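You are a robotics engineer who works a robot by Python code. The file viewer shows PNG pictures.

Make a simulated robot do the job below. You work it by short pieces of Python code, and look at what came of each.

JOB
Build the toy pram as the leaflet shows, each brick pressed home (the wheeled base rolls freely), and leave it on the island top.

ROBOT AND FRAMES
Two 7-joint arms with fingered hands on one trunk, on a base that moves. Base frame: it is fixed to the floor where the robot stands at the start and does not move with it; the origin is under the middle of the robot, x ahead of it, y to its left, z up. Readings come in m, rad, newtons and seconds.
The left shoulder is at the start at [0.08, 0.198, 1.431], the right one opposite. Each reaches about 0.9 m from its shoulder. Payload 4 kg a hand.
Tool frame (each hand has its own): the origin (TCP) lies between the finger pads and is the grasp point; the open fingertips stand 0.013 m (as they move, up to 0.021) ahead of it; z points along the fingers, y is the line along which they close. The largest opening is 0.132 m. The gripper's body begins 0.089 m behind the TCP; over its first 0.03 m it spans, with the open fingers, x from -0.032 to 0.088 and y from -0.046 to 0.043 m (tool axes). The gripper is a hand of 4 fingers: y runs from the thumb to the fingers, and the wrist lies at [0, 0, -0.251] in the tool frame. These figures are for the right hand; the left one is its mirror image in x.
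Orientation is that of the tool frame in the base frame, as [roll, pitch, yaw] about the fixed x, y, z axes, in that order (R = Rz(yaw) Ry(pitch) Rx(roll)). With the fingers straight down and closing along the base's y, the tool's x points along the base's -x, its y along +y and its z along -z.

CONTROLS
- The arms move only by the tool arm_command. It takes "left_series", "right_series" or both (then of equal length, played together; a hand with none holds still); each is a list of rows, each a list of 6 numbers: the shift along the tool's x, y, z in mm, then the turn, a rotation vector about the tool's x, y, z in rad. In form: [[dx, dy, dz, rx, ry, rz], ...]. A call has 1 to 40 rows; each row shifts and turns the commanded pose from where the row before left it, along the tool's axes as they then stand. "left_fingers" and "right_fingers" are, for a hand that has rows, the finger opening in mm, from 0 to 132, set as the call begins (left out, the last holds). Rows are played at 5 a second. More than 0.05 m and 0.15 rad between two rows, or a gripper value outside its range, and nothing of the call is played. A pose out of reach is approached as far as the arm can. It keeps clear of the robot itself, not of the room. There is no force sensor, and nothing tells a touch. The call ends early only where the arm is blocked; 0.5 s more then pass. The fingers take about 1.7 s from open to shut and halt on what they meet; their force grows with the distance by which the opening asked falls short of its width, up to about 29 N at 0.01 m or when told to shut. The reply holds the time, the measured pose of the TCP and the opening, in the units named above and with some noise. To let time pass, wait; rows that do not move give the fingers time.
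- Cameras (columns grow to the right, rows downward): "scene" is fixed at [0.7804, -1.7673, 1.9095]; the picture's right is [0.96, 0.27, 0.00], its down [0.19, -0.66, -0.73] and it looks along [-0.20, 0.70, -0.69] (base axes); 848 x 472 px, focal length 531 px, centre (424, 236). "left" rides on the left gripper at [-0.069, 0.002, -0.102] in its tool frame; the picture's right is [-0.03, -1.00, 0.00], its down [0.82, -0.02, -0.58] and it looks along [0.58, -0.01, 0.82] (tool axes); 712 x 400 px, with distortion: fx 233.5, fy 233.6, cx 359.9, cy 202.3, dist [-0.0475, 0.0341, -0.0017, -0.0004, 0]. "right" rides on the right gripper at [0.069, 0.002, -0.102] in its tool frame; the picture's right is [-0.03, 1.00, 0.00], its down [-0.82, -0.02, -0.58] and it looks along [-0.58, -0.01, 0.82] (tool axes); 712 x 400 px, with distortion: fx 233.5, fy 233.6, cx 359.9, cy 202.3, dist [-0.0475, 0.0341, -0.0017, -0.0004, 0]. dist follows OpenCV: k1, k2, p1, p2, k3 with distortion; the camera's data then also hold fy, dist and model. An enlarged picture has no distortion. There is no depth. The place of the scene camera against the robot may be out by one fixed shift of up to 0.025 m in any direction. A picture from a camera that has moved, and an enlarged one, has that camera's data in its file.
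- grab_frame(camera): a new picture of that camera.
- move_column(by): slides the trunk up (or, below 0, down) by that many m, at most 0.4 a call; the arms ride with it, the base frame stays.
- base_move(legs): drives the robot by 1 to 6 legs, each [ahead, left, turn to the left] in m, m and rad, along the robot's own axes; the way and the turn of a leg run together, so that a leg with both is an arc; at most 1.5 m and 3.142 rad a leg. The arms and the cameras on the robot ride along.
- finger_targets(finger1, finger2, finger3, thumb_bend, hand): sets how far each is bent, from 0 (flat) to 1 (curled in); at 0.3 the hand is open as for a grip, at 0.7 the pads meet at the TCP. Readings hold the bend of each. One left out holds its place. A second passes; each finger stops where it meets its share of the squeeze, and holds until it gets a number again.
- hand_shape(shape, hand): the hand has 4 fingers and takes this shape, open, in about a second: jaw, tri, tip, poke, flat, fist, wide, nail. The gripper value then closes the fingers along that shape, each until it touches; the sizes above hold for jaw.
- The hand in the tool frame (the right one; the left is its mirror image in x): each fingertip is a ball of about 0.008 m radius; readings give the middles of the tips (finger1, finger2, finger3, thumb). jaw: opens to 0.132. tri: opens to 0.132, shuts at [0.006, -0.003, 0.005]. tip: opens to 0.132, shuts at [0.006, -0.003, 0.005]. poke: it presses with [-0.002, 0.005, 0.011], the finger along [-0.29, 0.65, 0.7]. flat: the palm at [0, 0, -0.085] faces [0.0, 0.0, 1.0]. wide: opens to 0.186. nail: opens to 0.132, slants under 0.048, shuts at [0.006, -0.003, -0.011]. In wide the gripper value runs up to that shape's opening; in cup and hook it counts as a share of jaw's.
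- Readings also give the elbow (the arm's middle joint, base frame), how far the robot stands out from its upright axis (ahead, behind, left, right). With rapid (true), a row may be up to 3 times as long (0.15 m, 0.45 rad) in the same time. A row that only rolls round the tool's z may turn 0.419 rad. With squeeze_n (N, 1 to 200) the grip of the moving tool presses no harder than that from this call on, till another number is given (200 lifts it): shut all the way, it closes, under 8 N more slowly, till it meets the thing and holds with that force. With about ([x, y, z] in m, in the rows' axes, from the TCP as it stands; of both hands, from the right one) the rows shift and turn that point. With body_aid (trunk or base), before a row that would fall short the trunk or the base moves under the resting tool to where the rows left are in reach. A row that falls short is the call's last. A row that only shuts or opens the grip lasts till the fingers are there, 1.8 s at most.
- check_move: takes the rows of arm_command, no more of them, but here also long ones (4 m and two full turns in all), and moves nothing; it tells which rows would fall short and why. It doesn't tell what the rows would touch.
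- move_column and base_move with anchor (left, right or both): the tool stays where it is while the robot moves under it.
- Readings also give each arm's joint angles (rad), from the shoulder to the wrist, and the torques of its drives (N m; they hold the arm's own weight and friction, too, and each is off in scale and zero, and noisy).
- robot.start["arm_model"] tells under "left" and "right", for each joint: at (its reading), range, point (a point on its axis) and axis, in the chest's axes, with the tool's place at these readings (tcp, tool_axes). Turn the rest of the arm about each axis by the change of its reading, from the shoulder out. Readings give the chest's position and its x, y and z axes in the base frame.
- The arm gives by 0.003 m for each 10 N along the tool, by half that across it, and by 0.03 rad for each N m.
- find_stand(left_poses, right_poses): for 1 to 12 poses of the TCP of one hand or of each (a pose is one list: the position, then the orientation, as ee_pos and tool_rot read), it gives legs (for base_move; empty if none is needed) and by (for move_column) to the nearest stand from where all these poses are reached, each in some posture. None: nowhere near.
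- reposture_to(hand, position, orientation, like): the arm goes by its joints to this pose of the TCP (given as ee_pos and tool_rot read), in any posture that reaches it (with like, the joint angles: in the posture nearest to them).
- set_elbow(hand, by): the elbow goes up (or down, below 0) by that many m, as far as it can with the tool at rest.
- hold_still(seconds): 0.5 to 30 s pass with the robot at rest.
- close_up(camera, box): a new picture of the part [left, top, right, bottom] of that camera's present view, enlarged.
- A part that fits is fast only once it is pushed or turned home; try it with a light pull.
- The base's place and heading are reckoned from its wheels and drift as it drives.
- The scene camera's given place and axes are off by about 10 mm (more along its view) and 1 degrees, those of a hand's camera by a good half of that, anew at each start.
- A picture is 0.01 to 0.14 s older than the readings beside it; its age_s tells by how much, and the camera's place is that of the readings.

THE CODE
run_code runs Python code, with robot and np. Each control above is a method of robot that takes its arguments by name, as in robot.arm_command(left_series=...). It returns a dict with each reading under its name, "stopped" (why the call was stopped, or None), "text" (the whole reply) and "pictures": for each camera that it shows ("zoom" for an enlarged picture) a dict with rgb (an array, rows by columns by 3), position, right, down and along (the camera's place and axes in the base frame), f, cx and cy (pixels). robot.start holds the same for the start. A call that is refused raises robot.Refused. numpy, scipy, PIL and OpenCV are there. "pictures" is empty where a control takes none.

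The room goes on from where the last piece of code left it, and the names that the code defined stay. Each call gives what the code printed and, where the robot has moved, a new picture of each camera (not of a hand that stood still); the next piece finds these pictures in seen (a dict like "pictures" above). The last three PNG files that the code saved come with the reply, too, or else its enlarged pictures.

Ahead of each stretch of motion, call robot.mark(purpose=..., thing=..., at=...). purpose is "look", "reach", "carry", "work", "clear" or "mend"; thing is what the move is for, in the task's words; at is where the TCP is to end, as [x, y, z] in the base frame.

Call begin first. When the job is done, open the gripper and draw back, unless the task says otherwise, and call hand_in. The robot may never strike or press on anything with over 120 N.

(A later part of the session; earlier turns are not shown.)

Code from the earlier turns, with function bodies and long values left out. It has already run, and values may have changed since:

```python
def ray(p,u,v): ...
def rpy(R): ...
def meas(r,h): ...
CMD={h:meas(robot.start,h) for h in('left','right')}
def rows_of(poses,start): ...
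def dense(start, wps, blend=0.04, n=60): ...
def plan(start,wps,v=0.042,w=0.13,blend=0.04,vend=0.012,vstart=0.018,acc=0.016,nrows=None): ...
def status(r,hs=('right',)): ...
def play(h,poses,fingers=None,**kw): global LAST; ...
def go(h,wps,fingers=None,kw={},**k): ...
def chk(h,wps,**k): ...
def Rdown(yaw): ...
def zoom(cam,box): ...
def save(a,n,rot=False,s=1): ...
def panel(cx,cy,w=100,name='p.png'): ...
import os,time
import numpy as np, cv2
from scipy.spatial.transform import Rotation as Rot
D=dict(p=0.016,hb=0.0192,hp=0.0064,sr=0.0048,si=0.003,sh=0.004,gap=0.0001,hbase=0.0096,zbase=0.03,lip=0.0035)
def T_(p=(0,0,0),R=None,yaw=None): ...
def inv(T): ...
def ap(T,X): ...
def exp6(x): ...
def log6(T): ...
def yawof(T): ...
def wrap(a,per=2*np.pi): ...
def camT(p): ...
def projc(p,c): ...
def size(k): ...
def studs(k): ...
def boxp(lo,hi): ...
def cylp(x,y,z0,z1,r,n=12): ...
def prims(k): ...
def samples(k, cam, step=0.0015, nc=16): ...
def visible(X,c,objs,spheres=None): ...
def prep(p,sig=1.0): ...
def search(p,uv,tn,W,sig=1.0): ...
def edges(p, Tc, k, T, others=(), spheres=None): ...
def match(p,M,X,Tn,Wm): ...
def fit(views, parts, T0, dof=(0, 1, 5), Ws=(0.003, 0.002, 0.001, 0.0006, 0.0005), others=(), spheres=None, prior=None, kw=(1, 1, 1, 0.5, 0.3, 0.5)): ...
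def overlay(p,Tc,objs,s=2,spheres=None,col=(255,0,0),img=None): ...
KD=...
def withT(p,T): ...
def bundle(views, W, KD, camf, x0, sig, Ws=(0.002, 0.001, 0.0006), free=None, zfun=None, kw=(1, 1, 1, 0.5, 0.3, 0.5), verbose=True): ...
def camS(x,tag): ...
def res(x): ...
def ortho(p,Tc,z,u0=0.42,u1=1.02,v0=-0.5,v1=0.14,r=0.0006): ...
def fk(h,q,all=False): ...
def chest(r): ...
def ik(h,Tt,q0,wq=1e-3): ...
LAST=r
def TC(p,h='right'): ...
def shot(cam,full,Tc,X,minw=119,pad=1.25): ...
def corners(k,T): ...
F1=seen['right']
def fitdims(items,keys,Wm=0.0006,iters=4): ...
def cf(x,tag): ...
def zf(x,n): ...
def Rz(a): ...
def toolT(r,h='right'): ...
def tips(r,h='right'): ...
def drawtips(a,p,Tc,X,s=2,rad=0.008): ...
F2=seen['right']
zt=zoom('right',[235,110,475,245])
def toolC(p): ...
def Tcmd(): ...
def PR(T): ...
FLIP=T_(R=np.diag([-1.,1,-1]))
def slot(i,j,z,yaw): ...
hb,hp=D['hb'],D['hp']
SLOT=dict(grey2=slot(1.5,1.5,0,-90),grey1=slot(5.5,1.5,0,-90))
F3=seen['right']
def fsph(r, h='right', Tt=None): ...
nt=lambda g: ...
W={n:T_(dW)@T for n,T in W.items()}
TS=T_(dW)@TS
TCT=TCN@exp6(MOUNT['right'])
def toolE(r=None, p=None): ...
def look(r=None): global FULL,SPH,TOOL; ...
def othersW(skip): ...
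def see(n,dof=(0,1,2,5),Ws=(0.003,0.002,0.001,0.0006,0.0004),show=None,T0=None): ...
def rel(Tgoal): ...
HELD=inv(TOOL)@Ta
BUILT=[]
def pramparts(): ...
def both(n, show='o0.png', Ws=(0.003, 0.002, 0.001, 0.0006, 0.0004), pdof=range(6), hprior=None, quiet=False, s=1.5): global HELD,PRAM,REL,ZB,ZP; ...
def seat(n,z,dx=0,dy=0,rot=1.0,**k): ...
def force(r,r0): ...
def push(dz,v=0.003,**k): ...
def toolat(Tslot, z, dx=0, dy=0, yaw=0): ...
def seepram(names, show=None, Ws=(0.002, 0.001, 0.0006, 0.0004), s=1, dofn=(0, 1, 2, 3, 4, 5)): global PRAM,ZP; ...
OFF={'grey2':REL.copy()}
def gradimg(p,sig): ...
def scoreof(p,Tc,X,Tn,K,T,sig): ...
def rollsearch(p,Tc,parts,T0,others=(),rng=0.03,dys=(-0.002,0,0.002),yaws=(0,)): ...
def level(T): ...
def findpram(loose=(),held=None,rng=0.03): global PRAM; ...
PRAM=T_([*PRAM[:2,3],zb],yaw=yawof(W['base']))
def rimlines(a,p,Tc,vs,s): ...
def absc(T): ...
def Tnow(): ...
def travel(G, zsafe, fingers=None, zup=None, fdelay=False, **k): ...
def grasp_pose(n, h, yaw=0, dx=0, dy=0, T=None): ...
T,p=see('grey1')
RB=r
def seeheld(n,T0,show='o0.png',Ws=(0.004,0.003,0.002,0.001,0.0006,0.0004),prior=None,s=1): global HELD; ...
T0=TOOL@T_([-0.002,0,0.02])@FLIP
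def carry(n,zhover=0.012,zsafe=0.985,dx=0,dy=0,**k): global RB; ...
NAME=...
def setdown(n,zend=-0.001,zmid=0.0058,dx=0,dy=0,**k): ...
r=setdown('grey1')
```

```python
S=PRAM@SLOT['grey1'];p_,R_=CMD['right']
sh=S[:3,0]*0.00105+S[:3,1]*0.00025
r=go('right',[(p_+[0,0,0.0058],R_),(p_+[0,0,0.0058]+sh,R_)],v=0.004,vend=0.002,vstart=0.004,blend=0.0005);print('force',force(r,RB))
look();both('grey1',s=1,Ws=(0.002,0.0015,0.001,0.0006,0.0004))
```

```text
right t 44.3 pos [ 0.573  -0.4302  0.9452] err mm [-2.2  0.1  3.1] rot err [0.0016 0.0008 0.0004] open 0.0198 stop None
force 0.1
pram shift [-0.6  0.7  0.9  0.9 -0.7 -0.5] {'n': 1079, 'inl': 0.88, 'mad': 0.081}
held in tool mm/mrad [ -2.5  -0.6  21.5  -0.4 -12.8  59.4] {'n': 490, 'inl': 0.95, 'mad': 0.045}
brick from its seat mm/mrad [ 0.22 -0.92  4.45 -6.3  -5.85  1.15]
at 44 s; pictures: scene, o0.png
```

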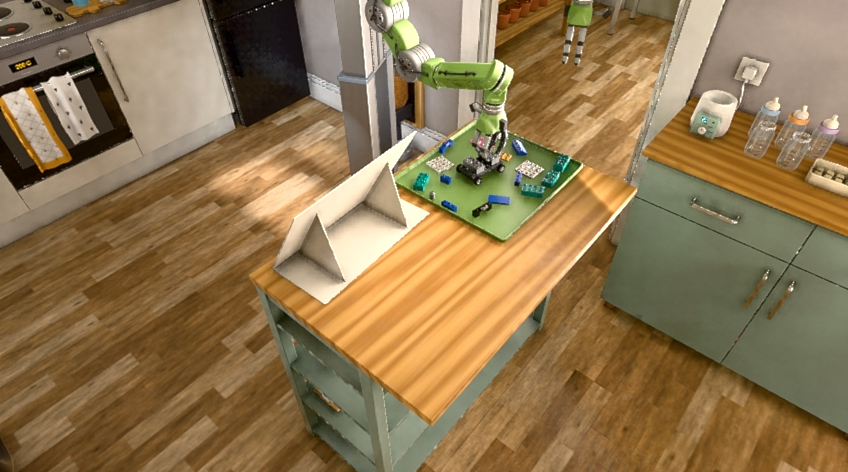

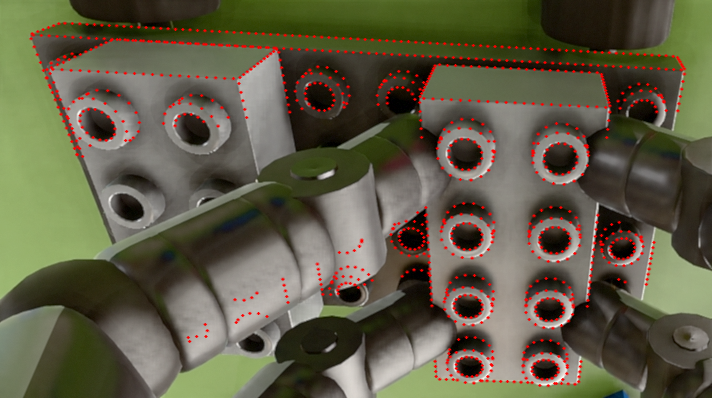

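```python
S=PRAM@SLOT['grey1'];p_,R_=CMD['right']
sh=S[:3,1]*0.0009
r=play('right',[(p_+sh,R_),(p_+sh,R_),(p_+sh-[0,0,0.0015],R_),(p_+sh-[0,0,0.003],R_)]);print('force',force(r,RB))
look();both('grey1',s=1,Ws=(0.002,0.0015,0.001,0.0006,0.0004))
```

```text
right t 45.4 pos [ 0.574  -0.4295  0.9435] err mm [-1.7  0.1  4.4] rot err [ 0.0005 -0.0009  0.0004] open 0.0198 stop None
force 2.9
pram shift [ 0.8  0.2 -0.2  0.4  0.5 -0.2] {'n': 1071, 'inl': 0.87, 'mad': 0.087}
held in tool mm/mrad [-2.4 -0.6 21.2 -2.  -8.4 61.7] {'n': 488, 'inl': 0.97, 'mad': 0.046}
brick from its seat mm/mrad [ 0.12 -0.    3.2  -4.43 -2.81 -1.51]
at 45 s; pictures: scene, o0.png
```

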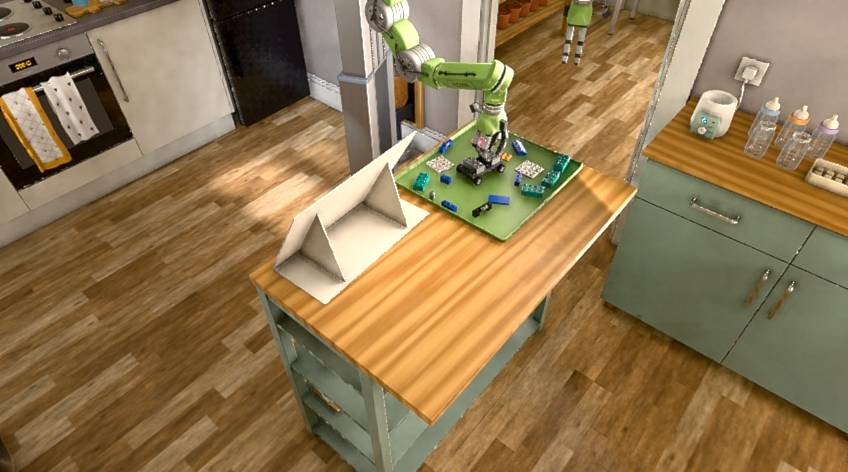

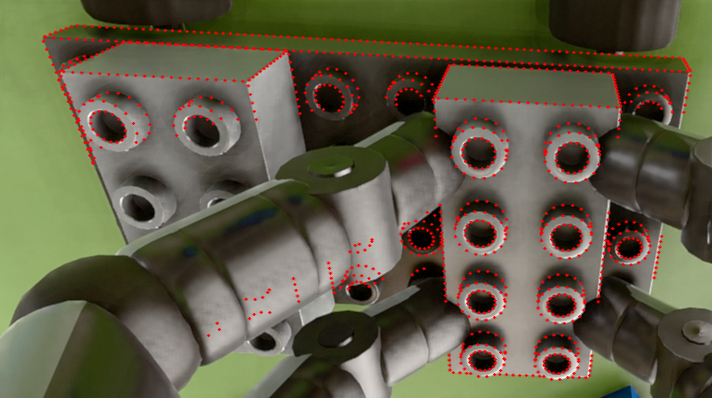

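```python
def height(n): return size(KD[n])[2]+(0 if KD[n]=='tile' else D['sh'])
def release(n,opening,pre=0.0025,clear=0.006,yaw=0,dx=0,dy=0,shut=0):
    global RB
    robot.mark(purpose='work',thing=NAME[n],at=toolat(level(PRAM)@SLOT[n],height(n)+0.008,dx,dy,yaw)[:3,3].tolist())
    if pre:r=play('right',[(CMD['right'][0]-[0,0,pre],CMD['right'][1])])
    G=toolat(level(PRAM)@SLOT[n],0.003+height(n)+0.008+clear,dx,dy,yaw);p_,R_=CMD['right'];c=absc(G)
    r=go('right',[(np.r_[p_[:2],c[0][2]-0.003],R_),c],fingers=opening,v=0.014,vstart=0.003,acc=0.008,vend=0.008,blend=0.003)
    r=play('right',[CMD['right']],fingers=shut,squeeze_n=8);RB=r
    OFF[n]=T_([0,0,0.003]);look();findpram([n],rng=0.02);seepram([n],'o0.png')
def press(n,F,dx=0,dy=0,yaw=0,show='o0.png',ztop=None,off=None):
    # ball centres go to where they would touch the seated part, plus the arm's give for F
    zt=(height(n) if ztop is None else ztop)+0.008-0.001
    G=toolat(level(PRAM)@SLOT[n],zt,dx,dy,yaw);z0=min(TOOL[2,3]-G[2,3]-0.001,0.0085)
    c0=rel(T_([0,0,z0])@G);c1=rel(T_([0,0,-F*0.00056])@G)
    r=go('right',[c0,c1],v=0.007,vend=0.003,vstart=0.004,acc=0.003,blend=0.001);print('force',force(r,RB))
    look();OFF[n]=T_([0,0,0.0003]) if off is None else off;findpram([n],rng=0.02);seepram([n],show)
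release('grey1',38)
```

```text
right t 45.9 pos [ 0.5742 -0.4294  0.9432] err mm [-1.5  0.2  6.6] rot err [-0.0002 -0.004   0.0024] open 0.0193 stop None
right t 47.0 pos [ 0.5746 -0.4322  0.9638] err mm [-1.7 -0.4  1.9] rot err [-0.0002 -0.0041  0.0005] open 0.035 stop None
right t 48.9 pos [ 0.5747 -0.4324  0.9636] err mm [-1.6 -0.6  1.7] rot err [-0.0002 -0.0041  0.0025] open 0.0 stop None
roll search: dx 1 dy 0 mm, score 0.275; next best 0.144 at -14
pram shift [ 0.5 -0.8 -0.4  1.3 -2.1  4.6] {'n': 1243, 'inl': 0.81, 'mad': 0.081}
grey1 from its seat mm/mrad [-1.41  1.34  4.67 57.23 31.43 58.46] {'n': 265, 'inl': 0.49, 'mad': 0.145}
ball centres over the pram frame [[36.3, 18.9, 39.7], [35.2, -16.4, 41.2], [22.4, -17.2, 41.7], [24.6, 19.9, 40.3]]
at 49 s; pictures: scene, right, o0.png
```

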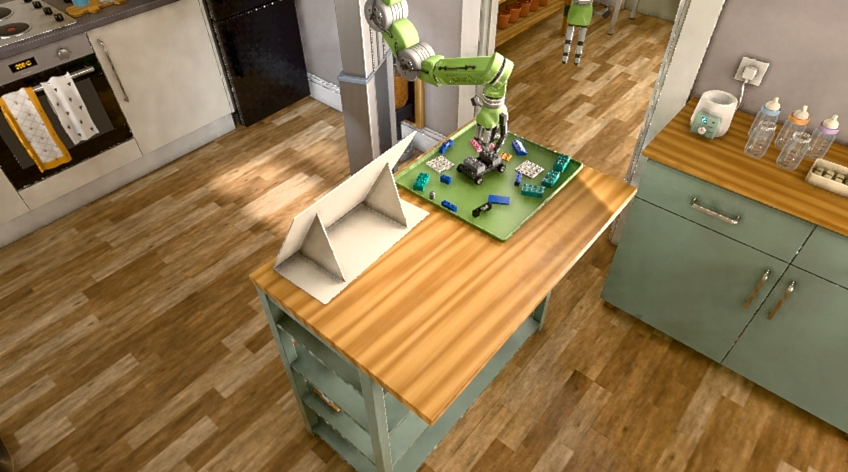

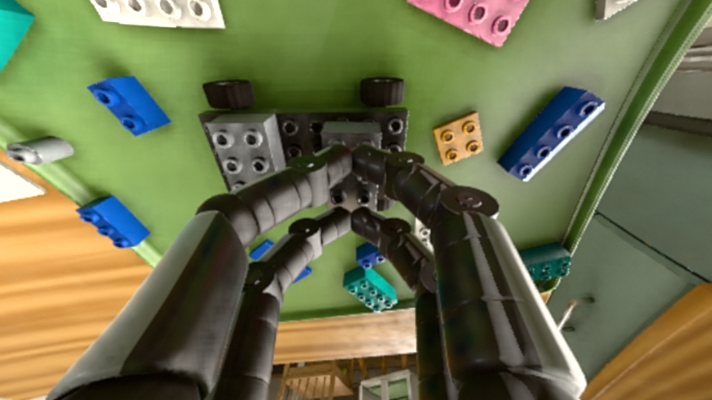

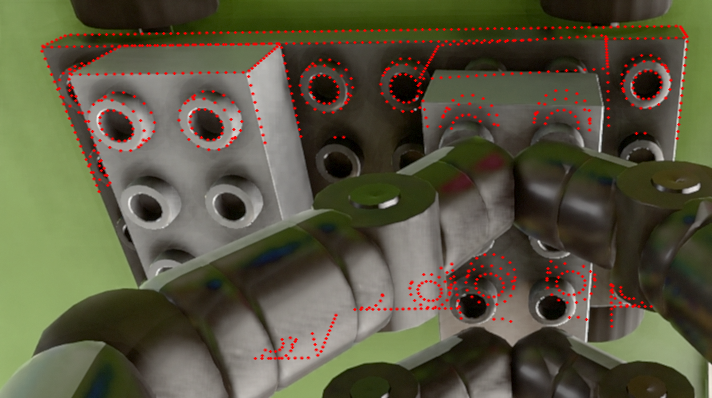

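```python
def gsearch(p,Tc,k,T0,rx,ry,rz=(0,),ryaw=(0,),others=(),top=3):
    X,Tn,K=edges(p,Tc,k,T0,others,SPH);w=np.where(K==0,2.0,1.0);out=[]
    for a in rx:
        for b in ry:
            for c in rz:
                for yw in ryaw:out.append((float(scoreof(p,Tc,X,Tn,K,T0@T_([a,b,c],yaw=yw),2.0)@w/w.sum()),a,b,c,yw))
    out.sort(reverse=True);print('search',[np.round([o[0],o[1]*1e3,o[2]*1e3,o[3]*1e3,o[4]],2).tolist() for o in out[:top]]);b=out[0];return T0@T_(b[1:4],yaw=b[4])
Tc=TOOL@TCT;p=zoom('right',[270,105,440,215]);S=PRAM@SLOT['grey1']
T=gsearch(p,Tc,'b24',S@T_([0.004,0,0.004]),np.arange(-6,6.1,1)/1e3,np.arange(-3,3.1,1)/1e3,(-0.001,0,0.002,0.004,0.006),(-.04,0,.04))
T,info=fit([(p,Tc)],[('b24',np.eye(4))],T,dof=range(6),Ws=(0.0015,0.001,0.0006,0.0004),spheres=SPH);print((log6(inv(S)@T)*1000).round(2),info)
save(overlay(p,Tc,[('b24',T)],spheres=SPH,s=1.5),'o0.png')
def sceneview(name='o1.png',s=3,dz=0.03,w=200,h=140):
    zq=shot('scene',robot.grab_frame(camera='scene')['pictures']['scene'],TS,(PRAM[:3,3]+[0,0,dz])[None],minw=142);a=zq['rgb'];c=projc(zq,ap(inv(TS),(PRAM[:3,3]+[0,0,dz])[None]))[0].astype(int)
    save(a[max(0,c[1]-h):c[1]+h,max(0,c[0]-w):c[0]+w],name,s=s);return zq
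zq=sceneview()
```

```text
search [[0.45, 1.0, -3.0, 0.0, -0.04], [0.42, 1.0, -3.0, -1.0, -0.04], [0.41, 2.0, -3.0, -1.0, -0.04]]
[  4.87  -2.7    3.87   7.48   4.98 -31.76] {'n': 191, 'inl': 0.97, 'mad': 0.041}
at 49 s; pictures: o0.png, o1.png
```

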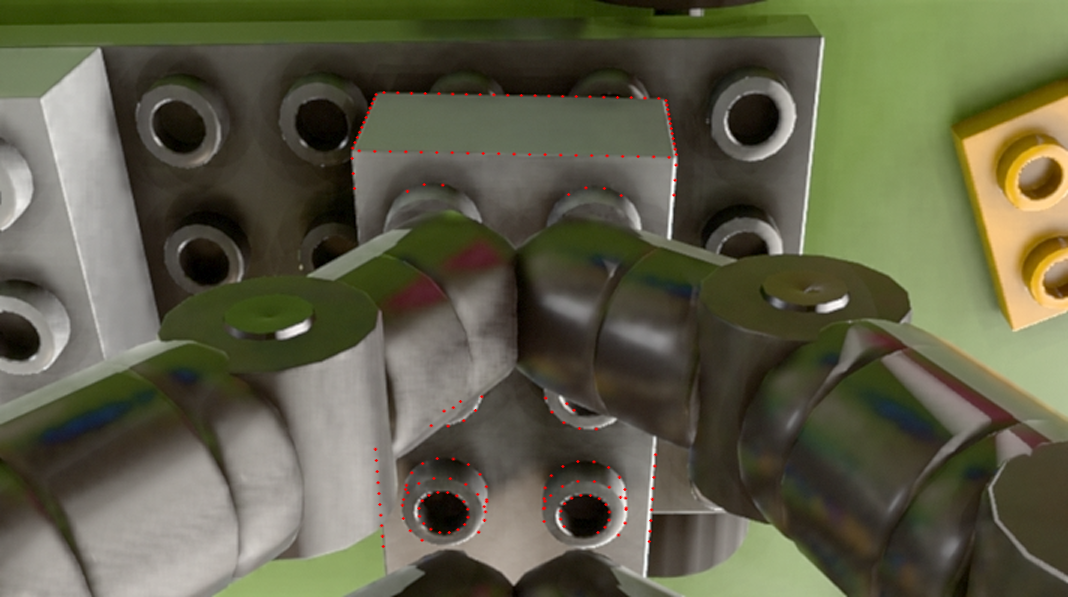

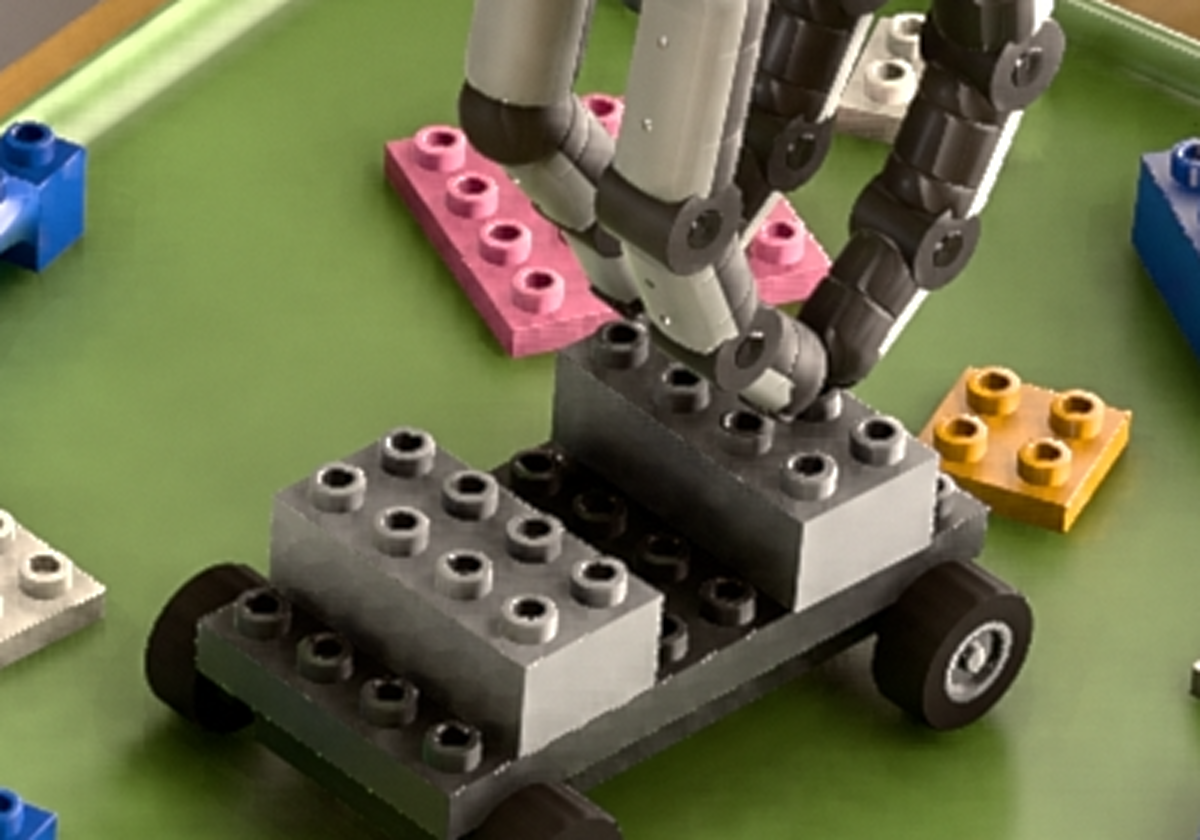

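```python
Tb=level(T)
G=grasp_pose('grey1',0.012,T=Tb)
robot.mark(purpose='mend',thing=NAME['grey1'],at=G[:3,3].tolist())
c=rel(T_([0,0,0.025])@G)
r=play('right',[c],fingers=41);print(r['right_fingertips'])
r=go('right',[(c[0]-[0,0,0.025],c[1])],v=0.012,vend=0.005);RB=r;print(r['right_fingertips'])
r=play('right',[CMD['right']],fingers=27,squeeze_n=3);print('force',force(r,RB),r['right_fingertips'])
look();HELD=inv(TOOL)@Tb;seeheld('grey1',Tb,show=None);findpram(held='grey1',rng=0.01);both('grey1',s=1)
```

```text
right t 49.6 pos [ 0.5804 -0.4353  0.9646] err mm [-0.7 -0.4  3. ] rot err [ 0.0007 -0.0031  0.001 ] open 0.0339 stop None
[[0.0183, 0.0241, 0.0054], [-0.0186, 0.0241, 0.0046], [-0.0177, -0.0244, 0.0048], [0.0189, -0.0259, 0.0057]]
right t 50.7 pos [ 0.5796 -0.4342  0.938 ] err mm [-1.5  0.7  1.4] rot err [ 0.0007 -0.0031  0.001 ] open 0.0403 stop None
[[0.019, 0.0275, 0.0054], [-0.0182, 0.0286, 0.0043], [-0.018, -0.0271, 0.0056], [0.0191, -0.029, 0.0059]]
right t 51.7 pos [ 0.5796 -0.4341  0.9381] err mm [-1.5  0.8  1.5] rot err [-0.0005 -0.0047  0.001 ] open 0.0291 stop None
force -0.1 [[0.0178, 0.0223, 0.0044], [-0.0178, 0.0215, 0.005], [-0.0182, -0.0229, 0.0054], [0.0192, -0.0217, 0.0054]]
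held in tool mm/mrad [ 0.4 -0.  16.8 -1.9  1.6 13.6] {'n': 522, 'inl': 0.96, 'mad': 0.056}
roll search: dx 1 dy 0 mm, score 0.391; next best 0.205 at -15
pram shift [-0.2  0.5 -0.6  0.4 -1.2 -1.2] {'n': 1144, 'inl': 0.86, 'mad': 0.076}
held in tool mm/mrad [ 0.3 -0.1 16.9 -1.2  1.4 13.7] {'n': 522, 'inl': 0.96, 'mad': 0.048}
brick from its seat mm/mrad [  4.89  -2.48   4.04   0.05  -0.11 -45.14]
at 52 s; pictures: scene, right, o0.png
```

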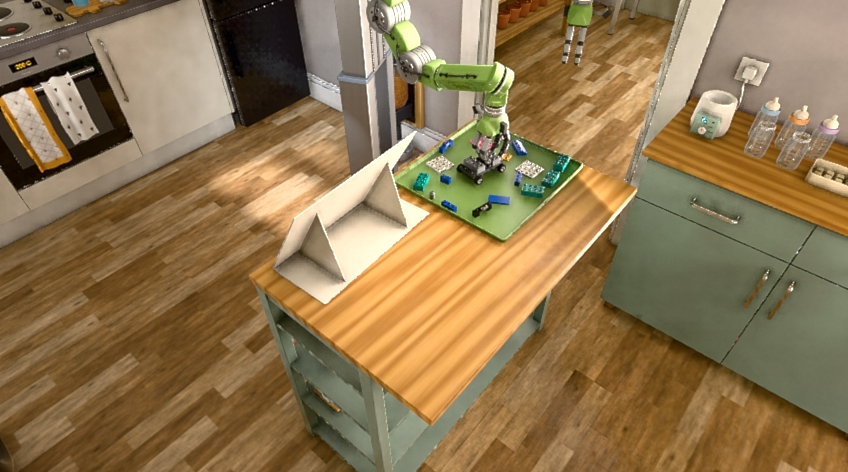

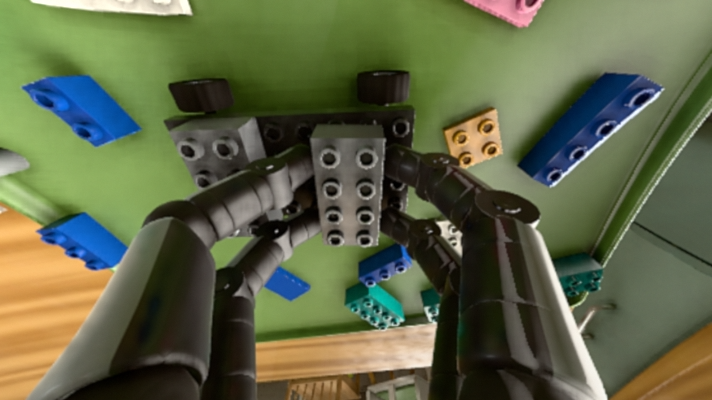

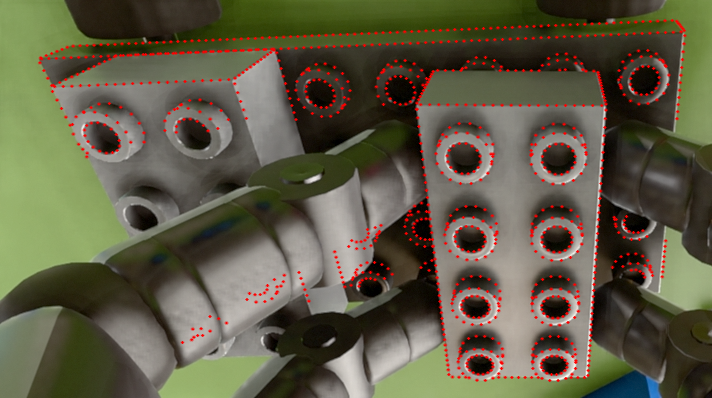

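```python
Tt=PRAM@SLOT['grey1'];p_,R_=CMD['right']
c=rel(Tt@T_([0,0,0.0072])@inv(HELD))
r=go('right',[(p_+[0,0,0.0032],R_),c,(c[0]-[0,0,0.0016],c[1])],v=0.003,vend=0.002,vstart=0.003,blend=0.001);RB=r
look();both('grey1',s=1,Ws=(0.002,0.0015,0.001,0.0006,0.0004))
```

```text
right t 53.0 pos [ 0.5782 -0.4295  0.9402] err mm [-0.3  0.6  2. ] rot err [ 0.0017 -0.0014  0.0019] open 0.0292 stop None
pram shift [-0.1 -0.7  0.2  1.3 -1.4  1.6] {'n': 1072, 'inl': 0.84, 'mad': 0.094}
held in tool mm/mrad [ 0.3 -0.  16.9 -1.6 -1.1 13.4] {'n': 522, 'inl': 0.97, 'mad': 0.049}
brick from its seat mm/mrad [-0.32  0.46  5.2   0.43  0.82 -0.44]
at 53 s; pictures: scene, right, o0.png
```

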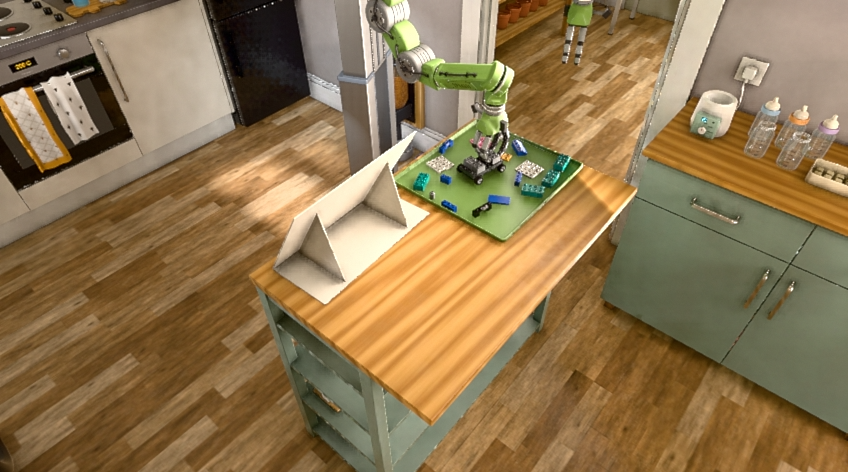

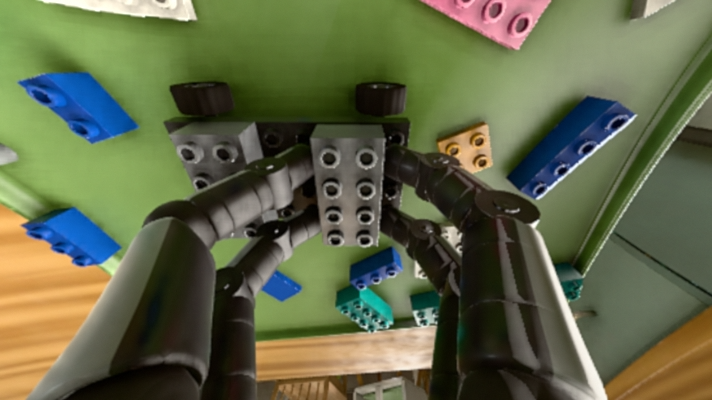

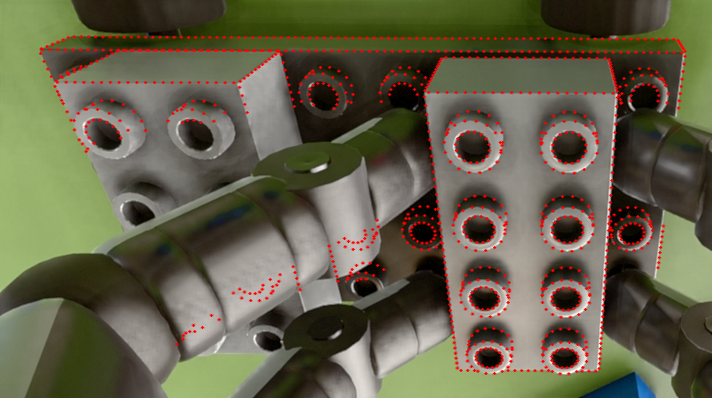

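```python
def drop(n,zend=0.0012,bias=(0,0),show='o0.png',gain=1.0):
    e=log6(REL);S=PRAM@SLOT[n];z=e[2]
    c=rel(S@T_([bias[0]+(1-gain)*e[0],bias[1]+(1-gain)*e[1],z-0.0002])@inv(HELD));dz=z-zend;k=max(2,int(np.ceil(dz/0.0022)))
    r=play('right',[c]+[(c[0]-[0,0,dz*(i+1)/k],c[1]) for i in range(k)]);print('force',force(r,RB))
    look();both(n,s=1,Ws=(0.002,0.0015,0.001,0.0006,0.0004),show=show);e=log6(REL)
    ok=np.hypot(*e[:2])<0.0004 and e[2]<0.0036;print('captured',ok);return ok
def release(n,opening,clear=0.006,yaw=0,dx=0,dy=0,shut=0,show='o0.png'):
    global RB
    robot.mark(purpose='work',thing=NAME[n],at=toolat(level(PRAM)@SLOT[n],height(n)+0.008,dx,dy,yaw)[:3,3].tolist())
    r=play('right',[CMD['right']],fingers=opening,squeeze_n=8)
    G=toolat(level(PRAM)@SLOT[n],0.003+height(n)+0.008+clear,dx,dy,yaw);p_,R_=CMD['right'];c=absc(G)
    r=go('right',[(np.r_[p_[:2],c[0][2]-0.003],R_),c],v=0.014,vstart=0.006,acc=0.008,vend=0.008,blend=0.003)
    r=play('right',[CMD['right']],fingers=shut);RB=r
    OFF[n]=T_([0,0,0.003]);look();findpram([n],rng=0.02);seepram([n],show)
if drop('grey1'):release('grey1',40)
```

```text
right t 53.9 pos [ 0.5751 -0.4298  0.9376] err mm [-3.4  0.8  3.6] rot err [-0.006  -0.0025  0.0005] open 0.0292 stop None
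force 2.4
pram shift [-1.7  0.4 -1.6  1.   1.2 -9.8] {'n': 1027, 'inl': 0.52, 'mad': 0.124}
held in tool mm/mrad [ 0.4  0.  16.4 -4.9  2.6  8.8] {'n': 522, 'inl': 0.97, 'mad': 0.043}
brick from its seat mm/mrad [-1.490e+00  1.000e-02  5.230e+00 -2.350e+00 -2.940e+00  1.237e+01]
captured False
at 54 s; pictures: scene, o0.png
```

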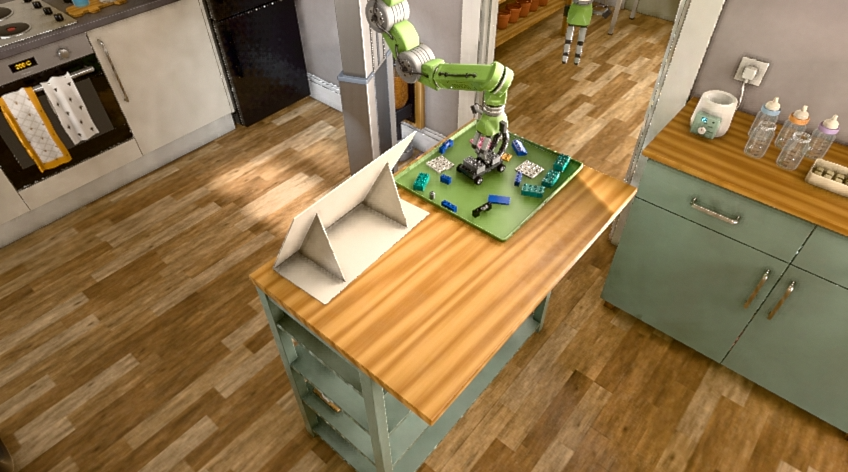

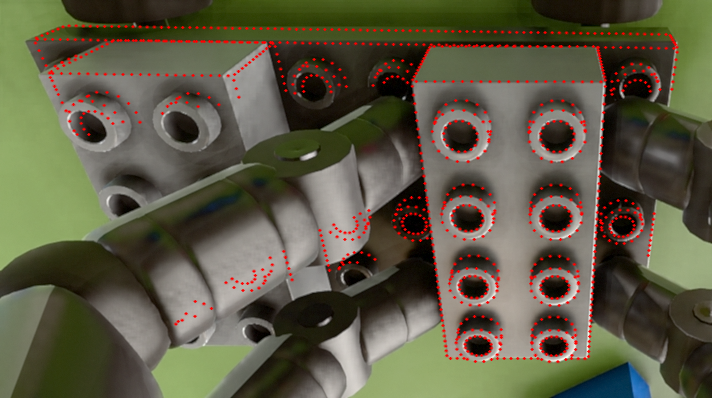

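```python
def groupedges(p,Tc,parts,T,others):
    E=[]
    for i,(k,Tl) in enumerate(parts):
        X,Tn,K=edges(p,Tc,k,T@Tl,[(k2,T@T2) for j,(k2,T2) in enumerate(parts) if j!=i]+list(others),SPH)
        if len(X):E.append((ap(Tl,X),Tn@Tl[:3,:3].T,K))
    return [np.concatenate(e) for e in zip(*E)]
def rfit(views,parts,T0,others=(),rng=(0.003,0.003,0.003),dof=range(6),prior=None,yaws=(0,),ntry=3):
    # coarse grid, then fine fits from the best few starts
    p,Tc=views[0];X,Tn,K=groupedges(p,Tc,parts,T0,others)
    if len(X)>700:i=np.linspace(0,len(X)-1,700).astype(int);X,Tn,K=X[i],Tn[i],K[i]
    g=[np.arange(-a,a+1e-6,0.001) if a else [0] for a in rng];out=[]
    for a in g[0]:
        for b in g[1]:
            for c in g[2]:
                for yw in yaws:out.append((float(scoreof(p,Tc,X,Tn,K,T0@T_([a,b,c],yaw=yw),2.0).mean()),a,b,c,yw))
    out.sort(reverse=True);st=[]
    for o in out:
        if all(np.linalg.norm(np.array(o[1:4])-s[1:4])>0.0018 for s in st):st.append(o)
        if len(st)>=ntry:break
    best=None
    for o in st:
        T,info=fit(views,parts,T0@T_(o[1:4],yaw=o[4]),dof=dof,Ws=(0.0012,0.0009,0.0006,0.0004),others=others,spheres=SPH,prior=prior)
        if best is None or info.get('inl',0)>best[1].get('inl',0):best=(T,info)
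        if info.get('inl',0)>0.78:break
    if best[1].get('inl',0)<0.72:print('POOR FIT')
    return best
PP=[1,1,1,.004,.004,1]
def fmt(T): return ' '.join('%.2f'%v for v in log6(T)[:3]*1000)+' | '+' '.join('%.0f'%v for v in log6(T)[3:]*1000)
def both(n,show='o0.png',s=1,Ws=None,hprior=None,hr=(0.001,0.001,0.002)):
    global HELD,PRAM,REL,ZB,ZP
    Tc=TOOL@TCT;Tb=TOOL@HELD;k=KD[n];parts=pramparts();P0=level(PRAM);pw=[(kk,P0@T) for kk,T in parts]
    ZB=shot('right',FULL,Tc,corners(k,Tb),pad=1.25)
    ZP=shot('right',FULL,Tc,np.concatenate([corners(kk,T) for kk,T in pw[-6:]]),pad=1.06)
    Tb,ib=rfit([(ZB,Tc)],[(k,np.eye(4))],Tb,rng=hr,dof=range(5 if k=='round' else 6),prior=hprior)
    P2,ip=rfit([(ZP,Tc),(ZB,Tc)],parts,P0,others=[(k,Tb)],rng=(0.004,0.004,0.003),prior=PP)
    print('pram shift',fmt(inv(P0)@P2),ip);PRAM=P2
    HELD=inv(TOOL)@Tb;REL=inv(PRAM@SLOT[n])@Tb
    print('held',fmt(T_(HELD[:3,3],HELD[:3,:3]@FLIP[:3,:3])),ib)
    print(n,'from its seat:',fmt(REL))
    if show:save(overlay(ZP,Tc,[(kk,PRAM@T) for kk,T in parts]+[(k,Tb)],spheres=SPH,s=s),show)
def seepram(names,show='o0.png',s=1,rng=(0.001,0.001,0.003)):
    global PRAM,ZP
    Tc=TOOL@TCT;parts=[('base',T_([0,0,-D['hbase']]))]+[(KD[n],SLOT[n]) for n in BUILT if n not in names];P0=level(PRAM)
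    loose={n:P0@SLOT[n]@OFF.get(n,np.eye(4)) for n in names}
    pw=[(kk,P0@T) for kk,T in parts]+[(KD[n],T) for n,T in loose.items()]
    ZP=shot('right',FULL,Tc,np.concatenate([corners(kk,T) for kk,T in pw[-7:]]),pad=1.06);vs=[(ZP,Tc)]
    zz={n:shot('right',FULL,Tc,corners(KD[n],loose[n]),pad=1.3) for n in names};vs+=[(z,Tc) for z in zz.values()]
    P2,ip=rfit(vs,parts,P0,others=[(KD[n],T) for n,T in loose.items()],rng=(0.003,0.003,0.003),prior=PP)
    print('pram shift',fmt(inv(P0)@P2),ip);PRAM=P2;pw=[(kk,PRAM@T) for kk,T in parts]
    for n in names:
        T,ib=rfit([(zz[n],Tc)],[(KD[n],np.eye(4))],PRAM@SLOT[n]@OFF.get(n,np.eye(4)),others=pw,rng=rng,prior=[.005,.005,.01,.1,.1,.05])
        OFF[n]=inv(PRAM@SLOT[n])@T;print(n,'from its seat:',fmt(OFF[n]),ib);loose[n]=T
    print('tips middle over the pram',(ap(inv(PRAM)@TOOL,np.array(LAST['right_fingertips']).mean(0))*1000).round(1))
    if show:save(overlay(ZP,Tc,pw+[(KD[n],T) for n,T in loose.items()],spheres=SPH,s=s),show)
t0=time.time();both('grey1');print(time.time()-t0)
```

```text
pram shift -0.01 1.10 1.90 | 1 -1 14 {'n': 1044, 'inl': 0.85, 'mad': 0.098}
held 0.38 -0.00 16.47 | -4 3 9 {'n': 522, 'inl': 0.97, 'mad': 0.049}
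grey1 from its seat: 0.08 0.00 3.32 | -3 -0 -2
1.9084596633911133
at 54 s; pictures: o0.png
```

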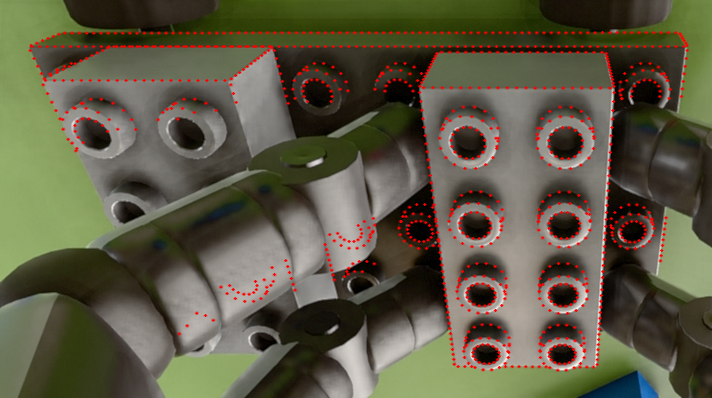

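```python
def drop(n,zend=0.0012,bias=(0,0),show='o0.png',gain=1.0,hprior=None):
    e=log6(REL);S=PRAM@SLOT[n];z=e[2]
    c=rel(S@T_([bias[0]+(1-gain)*e[0],bias[1]+(1-gain)*e[1],z-0.0002])@inv(HELD));dz=z-zend;k=max(2,int(np.ceil(dz/0.0022)))
    r=play('right',[c]+[(c[0]-[0,0,dz*(i+1)/k],c[1]) for i in range(k)]);print('force',force(r,RB))
    look();both(n,show=show,hprior=hprior);e=log6(REL)
    ok=np.hypot(*e[:2])<0.0004 and e[2]<0.0036;print('captured',ok);return ok
def onstuds(n):
    e=log6(OFF[n]);return np.hypot(*e[:2])<0.0006 and e[2]<0.0038
release('grey1',40)
if onstuds('grey1'):press('grey1',36)
```

```text
right t 55.1 pos [ 0.576 -0.43   0.937] err mm [-2.5  0.6  3. ] rot err [-0.0032 -0.0019  0.0005] open 0.0392 stop None
right t 56.2 pos [ 0.5732 -0.4312  0.9632] err mm [-2.8 -0.2  1.8] rot err [-0.0027 -0.006   0.0042] open 0.0397 stop None
right t 58.1 pos [ 0.5736 -0.431   0.9631] err mm [-2.4  0.   1.7] rot err [-0.0024 -0.0038  0.0042] open 0.0 stop None
roll search: dx 1 dy 0 mm, score 0.360; next best 0.193 at -14
pram shift -0.23 -0.55 0.19 | 2 -2 1 {'n': 1274, 'inl': 0.83, 'mad': 0.089}
grey1 from its seat: 0.01 0.08 3.47 | -2 -1 0 {'n': 240, 'inl': 0.92, 'mad': 0.058}
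tips middle over the pram [30.2  1.2 39.4]
right t 59.7 pos [ 0.5788 -0.4287  0.9522] err mm [ 1.2  1.2 20.9] rot err [ 0.0005 -0.0079  0.0008] open 0.0 stop None
force 34.0
roll search: dx 9 dy 0 mm, score 0.308; next best 0.136 at 21
POOR FIT
pram shift -0.49 -0.07 -0.73 | 1 -2 -1 {'n': 2289, 'inl': 0.69, 'mad': 0.096}
grey1 from its seat: 0.16 0.07 -0.16 | -2 -5 -2 {'n': 199, 'inl': 0.9, 'mad': 0.073}
tips middle over the pram [28.6 -1.7 30.3]
at 60 s; pictures: scene, right, left, o0.png
```

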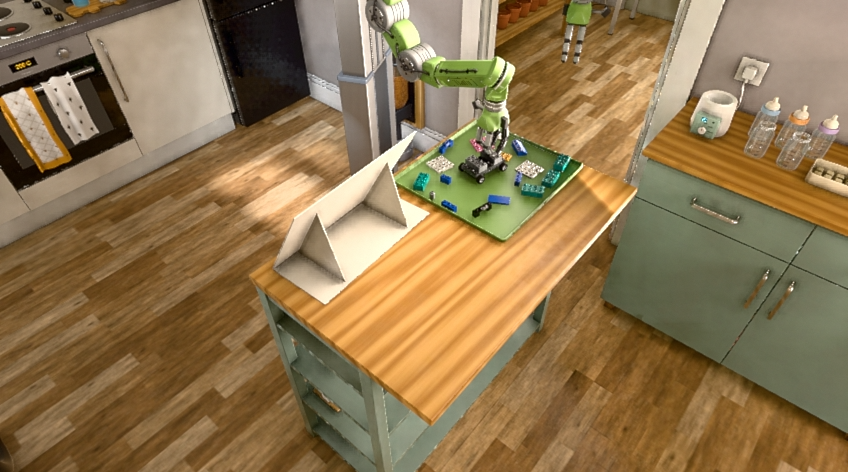

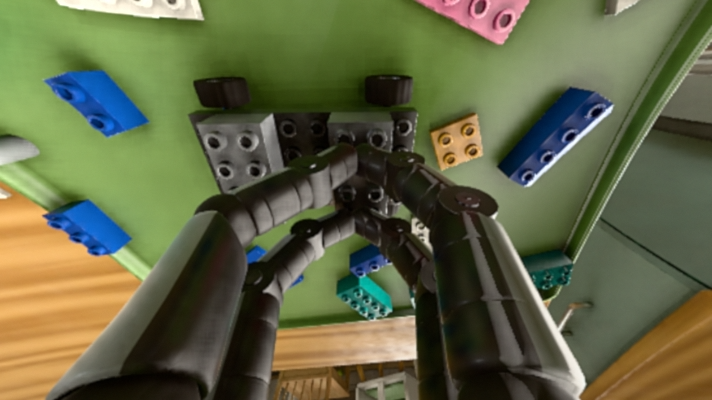

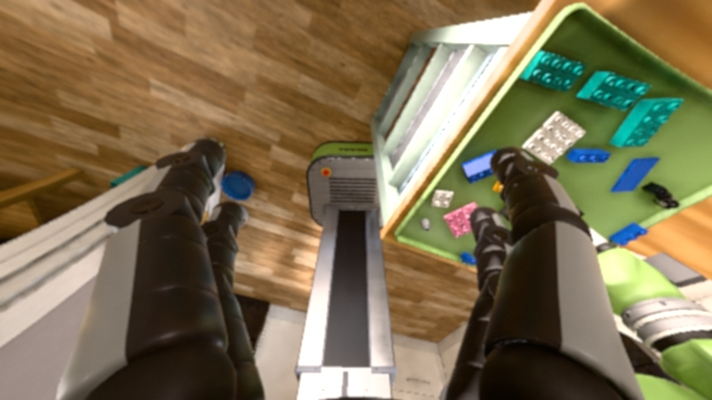

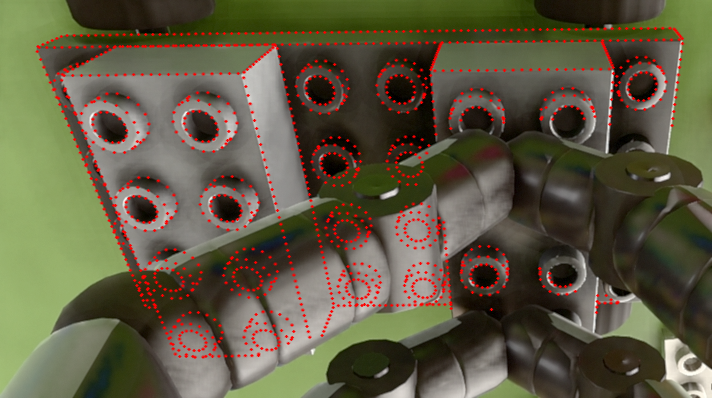

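```python
def fsph(r,h='right',Tt=None):
    S=[];Tt=toolT(r,h) if Tt is None else Tt
    for t,s,sx in zip(np.array(r[h+'_fingertips']),(1,1,-1,-1),(1,-1,-1,1)):
        root=np.array([sx*0.018,s*0.036,-0.088])
        d=t-root;L=np.linalg.norm(d);bul=np.sqrt(max(0.0,0.0555**2-(L/2)**2))*0.8
        nrm=np.array([0,s*abs(d[2]),-s*d[1]*1.0]);nrm/=np.linalg.norm(nrm)
        for f in np.linspace(0,1,16):
            q=root+f*d+nrm*bul*min(1,2.2*f,2.5*(1-f));S.append([*ap(Tt,q),0.009+0.004*min(1,4*(1-f))])
    return np.array(S)
BUILT.append('grey1');SLOT.update(w44a=slot(1.5,1.5,hb,-90),w44b=slot(5.5,1.5,hb,180))
def inpram():
    Pi=inv(level(PRAM))
    for n in W:
        if n!='base':
            c=ap(Pi,corners(KD[n],W[n]))*1000;print(n,'x %.0f..%.0f y %.0f..%.0f yaw %.0f'%(c[:,0].min(),c[:,0].max(),c[:,1].min(),c[:,1].max(),np.degrees(yawof(W[n]))))
print(PRAM[:3,3],np.degrees(yawof(PRAM)));inpram()
```

```text
[ 0.56301179 -0.44945837  0.91732857] 55.88755948840947
round1 x 148..170 y 142..163 yaw 1
w22 x 151..195 y 70..114 yaw -5
pink x 55..137 y 61..143 yaw 35
barch x -44..22 y 147..179 yaw 72
slope x 139..197 y -34..37 yaw 119
teal1 x 176..246 y -165..-114 yaw 76
orange x 81..123 y -19..23 yaw -11
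w44b x 77..148 y -129..-58 yaw 63
b12 x -138..-114 y 14..48 yaw -17
b13a x 20..69 y -130..-90 yaw 90
teal2 x 85..156 y -198..-147 yaw 75
w44a x -118..-52 y 73..139 yaw 54
teal4 x -226..-155 y 39..100 yaw 89
round2 x -218..-196 y -11..11 yaw -75
b13b x -214..-191 y -96..-46 yaw -25
tile x -96..-31 y -172..-102 yaw 5
karch x -170..-106 y -150..-133 yaw 55
teal3 x 5..68 y -212..-142 yaw 2
at 60 s; pictures: none, as the robot has not moved
```

```python
Pl=level(PRAM);p_,R_=CMD['right']
r=go('right',[(p_+[0,0,0.012]-Pl[:3,0]*0.004,R_),(p_+[0,0,0.014]-Pl[:3,0]*0.016,R_),(p_+[0,0,0.03]-Pl[:3,0]*0.016,R_)],v=0.008,vend=0.008,vstart=0.005,blend=0.003)
PRAM=Pl@T_([-0.018,0,0]);W['base']=PRAM@T_([0,0,-D['hbase']])
def reach(n,h,opening,yaw=0,dx=0,dy=0,zsafe=0.975,hover=0.03,show='o0.png',**k):
    G=grasp_pose(n,h,yaw,dx,dy);robot.mark(purpose='reach',thing=NAME[n],at=G[:3,3].tolist())
    r=travel(T_([0,0,hover])@G,zsafe,fingers=opening,**k);look();return relook(n,show)
def relook(n,show='o0.png',rng=(0.003,0.003,0.003)):
    Tc=TOOL@TCT;T0=W[n];p=shot('right',FULL,Tc,corners(KD[n],T0),pad=1.5)
    T,info=rfit([(p,Tc)],[(KD[n],np.eye(4))],T0,others=othersW([n]),dof=(0,1,2) if KD[n]=='round' else (0,1,2,5),rng=rng)
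    print(n,'shift',fmt(inv(T0)@T),info,'in tool',((inv(TOOL)@T)[:3,3]*1000).round(1));W[n]=T
    if show:save(overlay(p,Tc,[(KD[n],T)],spheres=SPH,s=1),show)
    return T
T=reach('w44a',0.008,76,yaw=-np.pi/2,hover=0.028)
```

```text
right t 61.9 pos [ 0.5676 -0.4429  0.9619] err mm [-1.1  0.3  0.6] rot err [ 0.0034 -0.0001  0.0018] open 0.0 stop None
right t 64.1 pos [ 0.4276 -0.4607  0.9263] err mm [-0.9  0.2  1.3] rot err [ 0.0027 -0.0037  0.0009] open 0.0756 stop None
w44a shift -1.03 1.18 -0.19 | 0 0 2 {'n': 933, 'inl': 0.94, 'mad': 0.047} in tool [ 1.3 -0.2 40.6]
at 64 s; pictures: scene, right, left, o0.png
```

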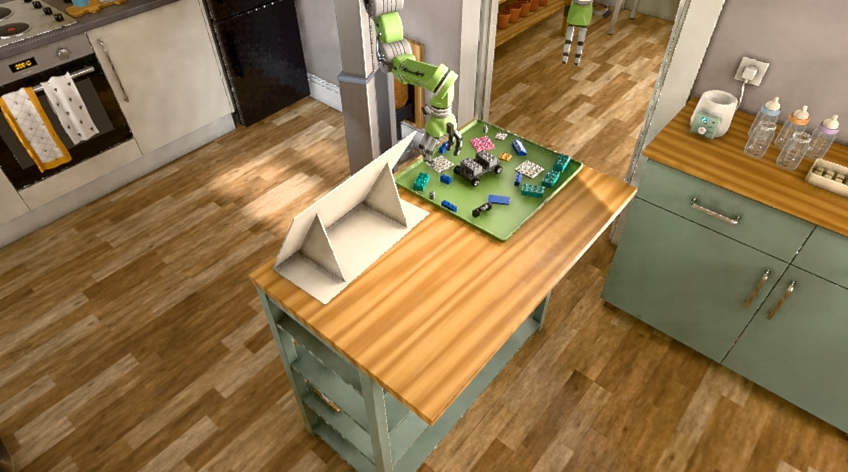

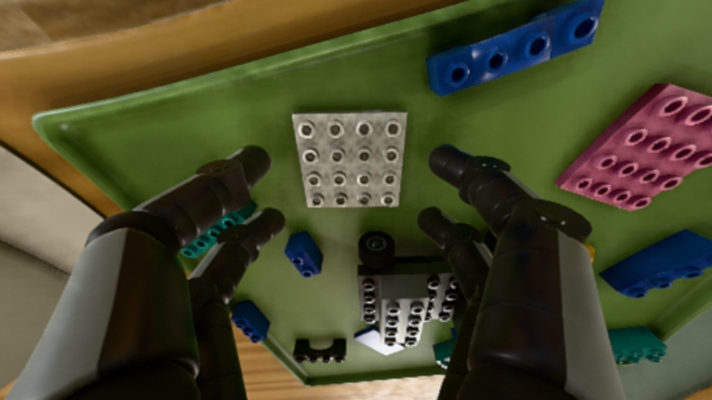

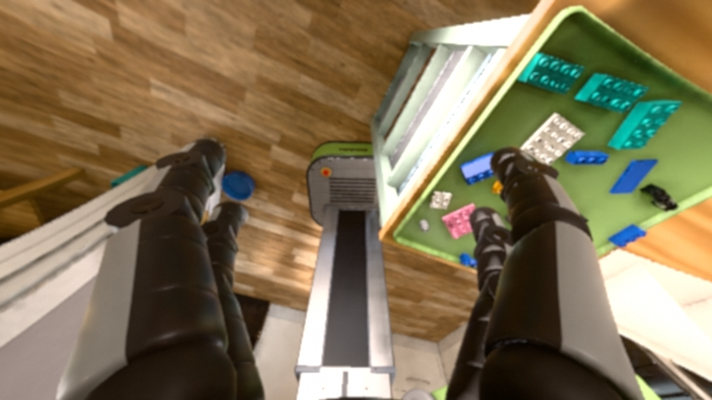

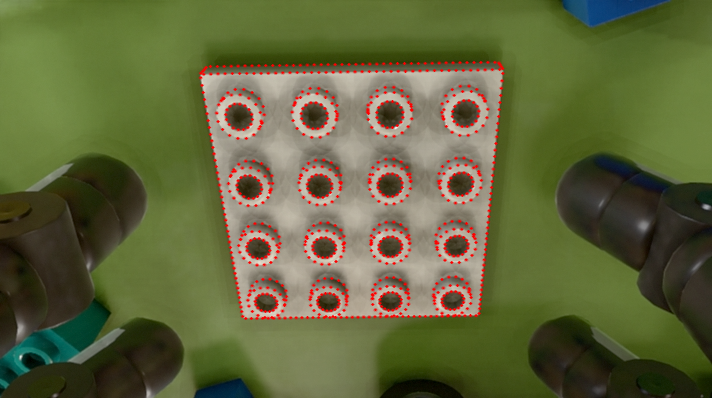

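```python
W['w44a']=W['w44a']@T_(yaw=-np.pi/2)
def grab(n,h,opening,sq=3,dx=0,dy=0,yaw=0,show='o0.png',prior=None):
    global RB,HELD
    RB=LAST
    r=go('right',[rel(grasp_pose(n,h,yaw,dx,dy))],v=0.016,vend=0.004,vstart=0.01,acc=0.005);print('force',force(r,RB),'tips z',np.array(r['right_fingertips'])[:,2]*1000)
    r=play('right',[CMD['right']],fingers=opening,squeeze_n=sq);print('force',force(r,RB),'tips',(np.array(r['right_fingertips'])*1000).round(1).tolist())
    look();Tc=TOOL@TCT;k=KD[n];p=shot('right',FULL,Tc,corners(k,W[n]),pad=1.5)
    T,info=rfit([(p,Tc)],[(k,np.eye(4))],W[n],dof=range(5 if k=='round' else 6),rng=(0.004,0.004,0.003),prior=[1,1,1,.03,.03,1])
    HELD=inv(TOOL)@T;print('held',fmt(T_(HELD[:3,3],HELD[:3,:3]@FLIP[:3,:3])),info)
    if show:save(overlay(p,Tc,[(k,T)],spheres=SPH,s=1),show)
grab('w44a',0.0082,59)
```

```text
right t 65.2 pos [ 0.4264 -0.4599  0.899 ] err mm [-0.8  0.3  1.4] rot err [ 0.0019 -0.0082 -0.0055] open 0.0756 stop None
force 6.2 tips z [5.2 5.6 4.5 5.7]
right t 66.5 pos [ 0.4263 -0.4585  0.9001] err mm [-0.9  1.7  2.5] rot err [-0.0009 -0.0087 -0.0045] open 0.0548 stop None
force 9.5 tips [[18.1, 34.6, 5.5], [-18.9, 34.4, 4.1], [-17.9, -34.0, 4.7], [18.6, -35.0, 4.7]]
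held -1.84 0.31 15.34 | 1 5 13 {'n': 845, 'inl': 0.94, 'mad': 0.057}
at 66 s; pictures: scene, right, o0.png
```

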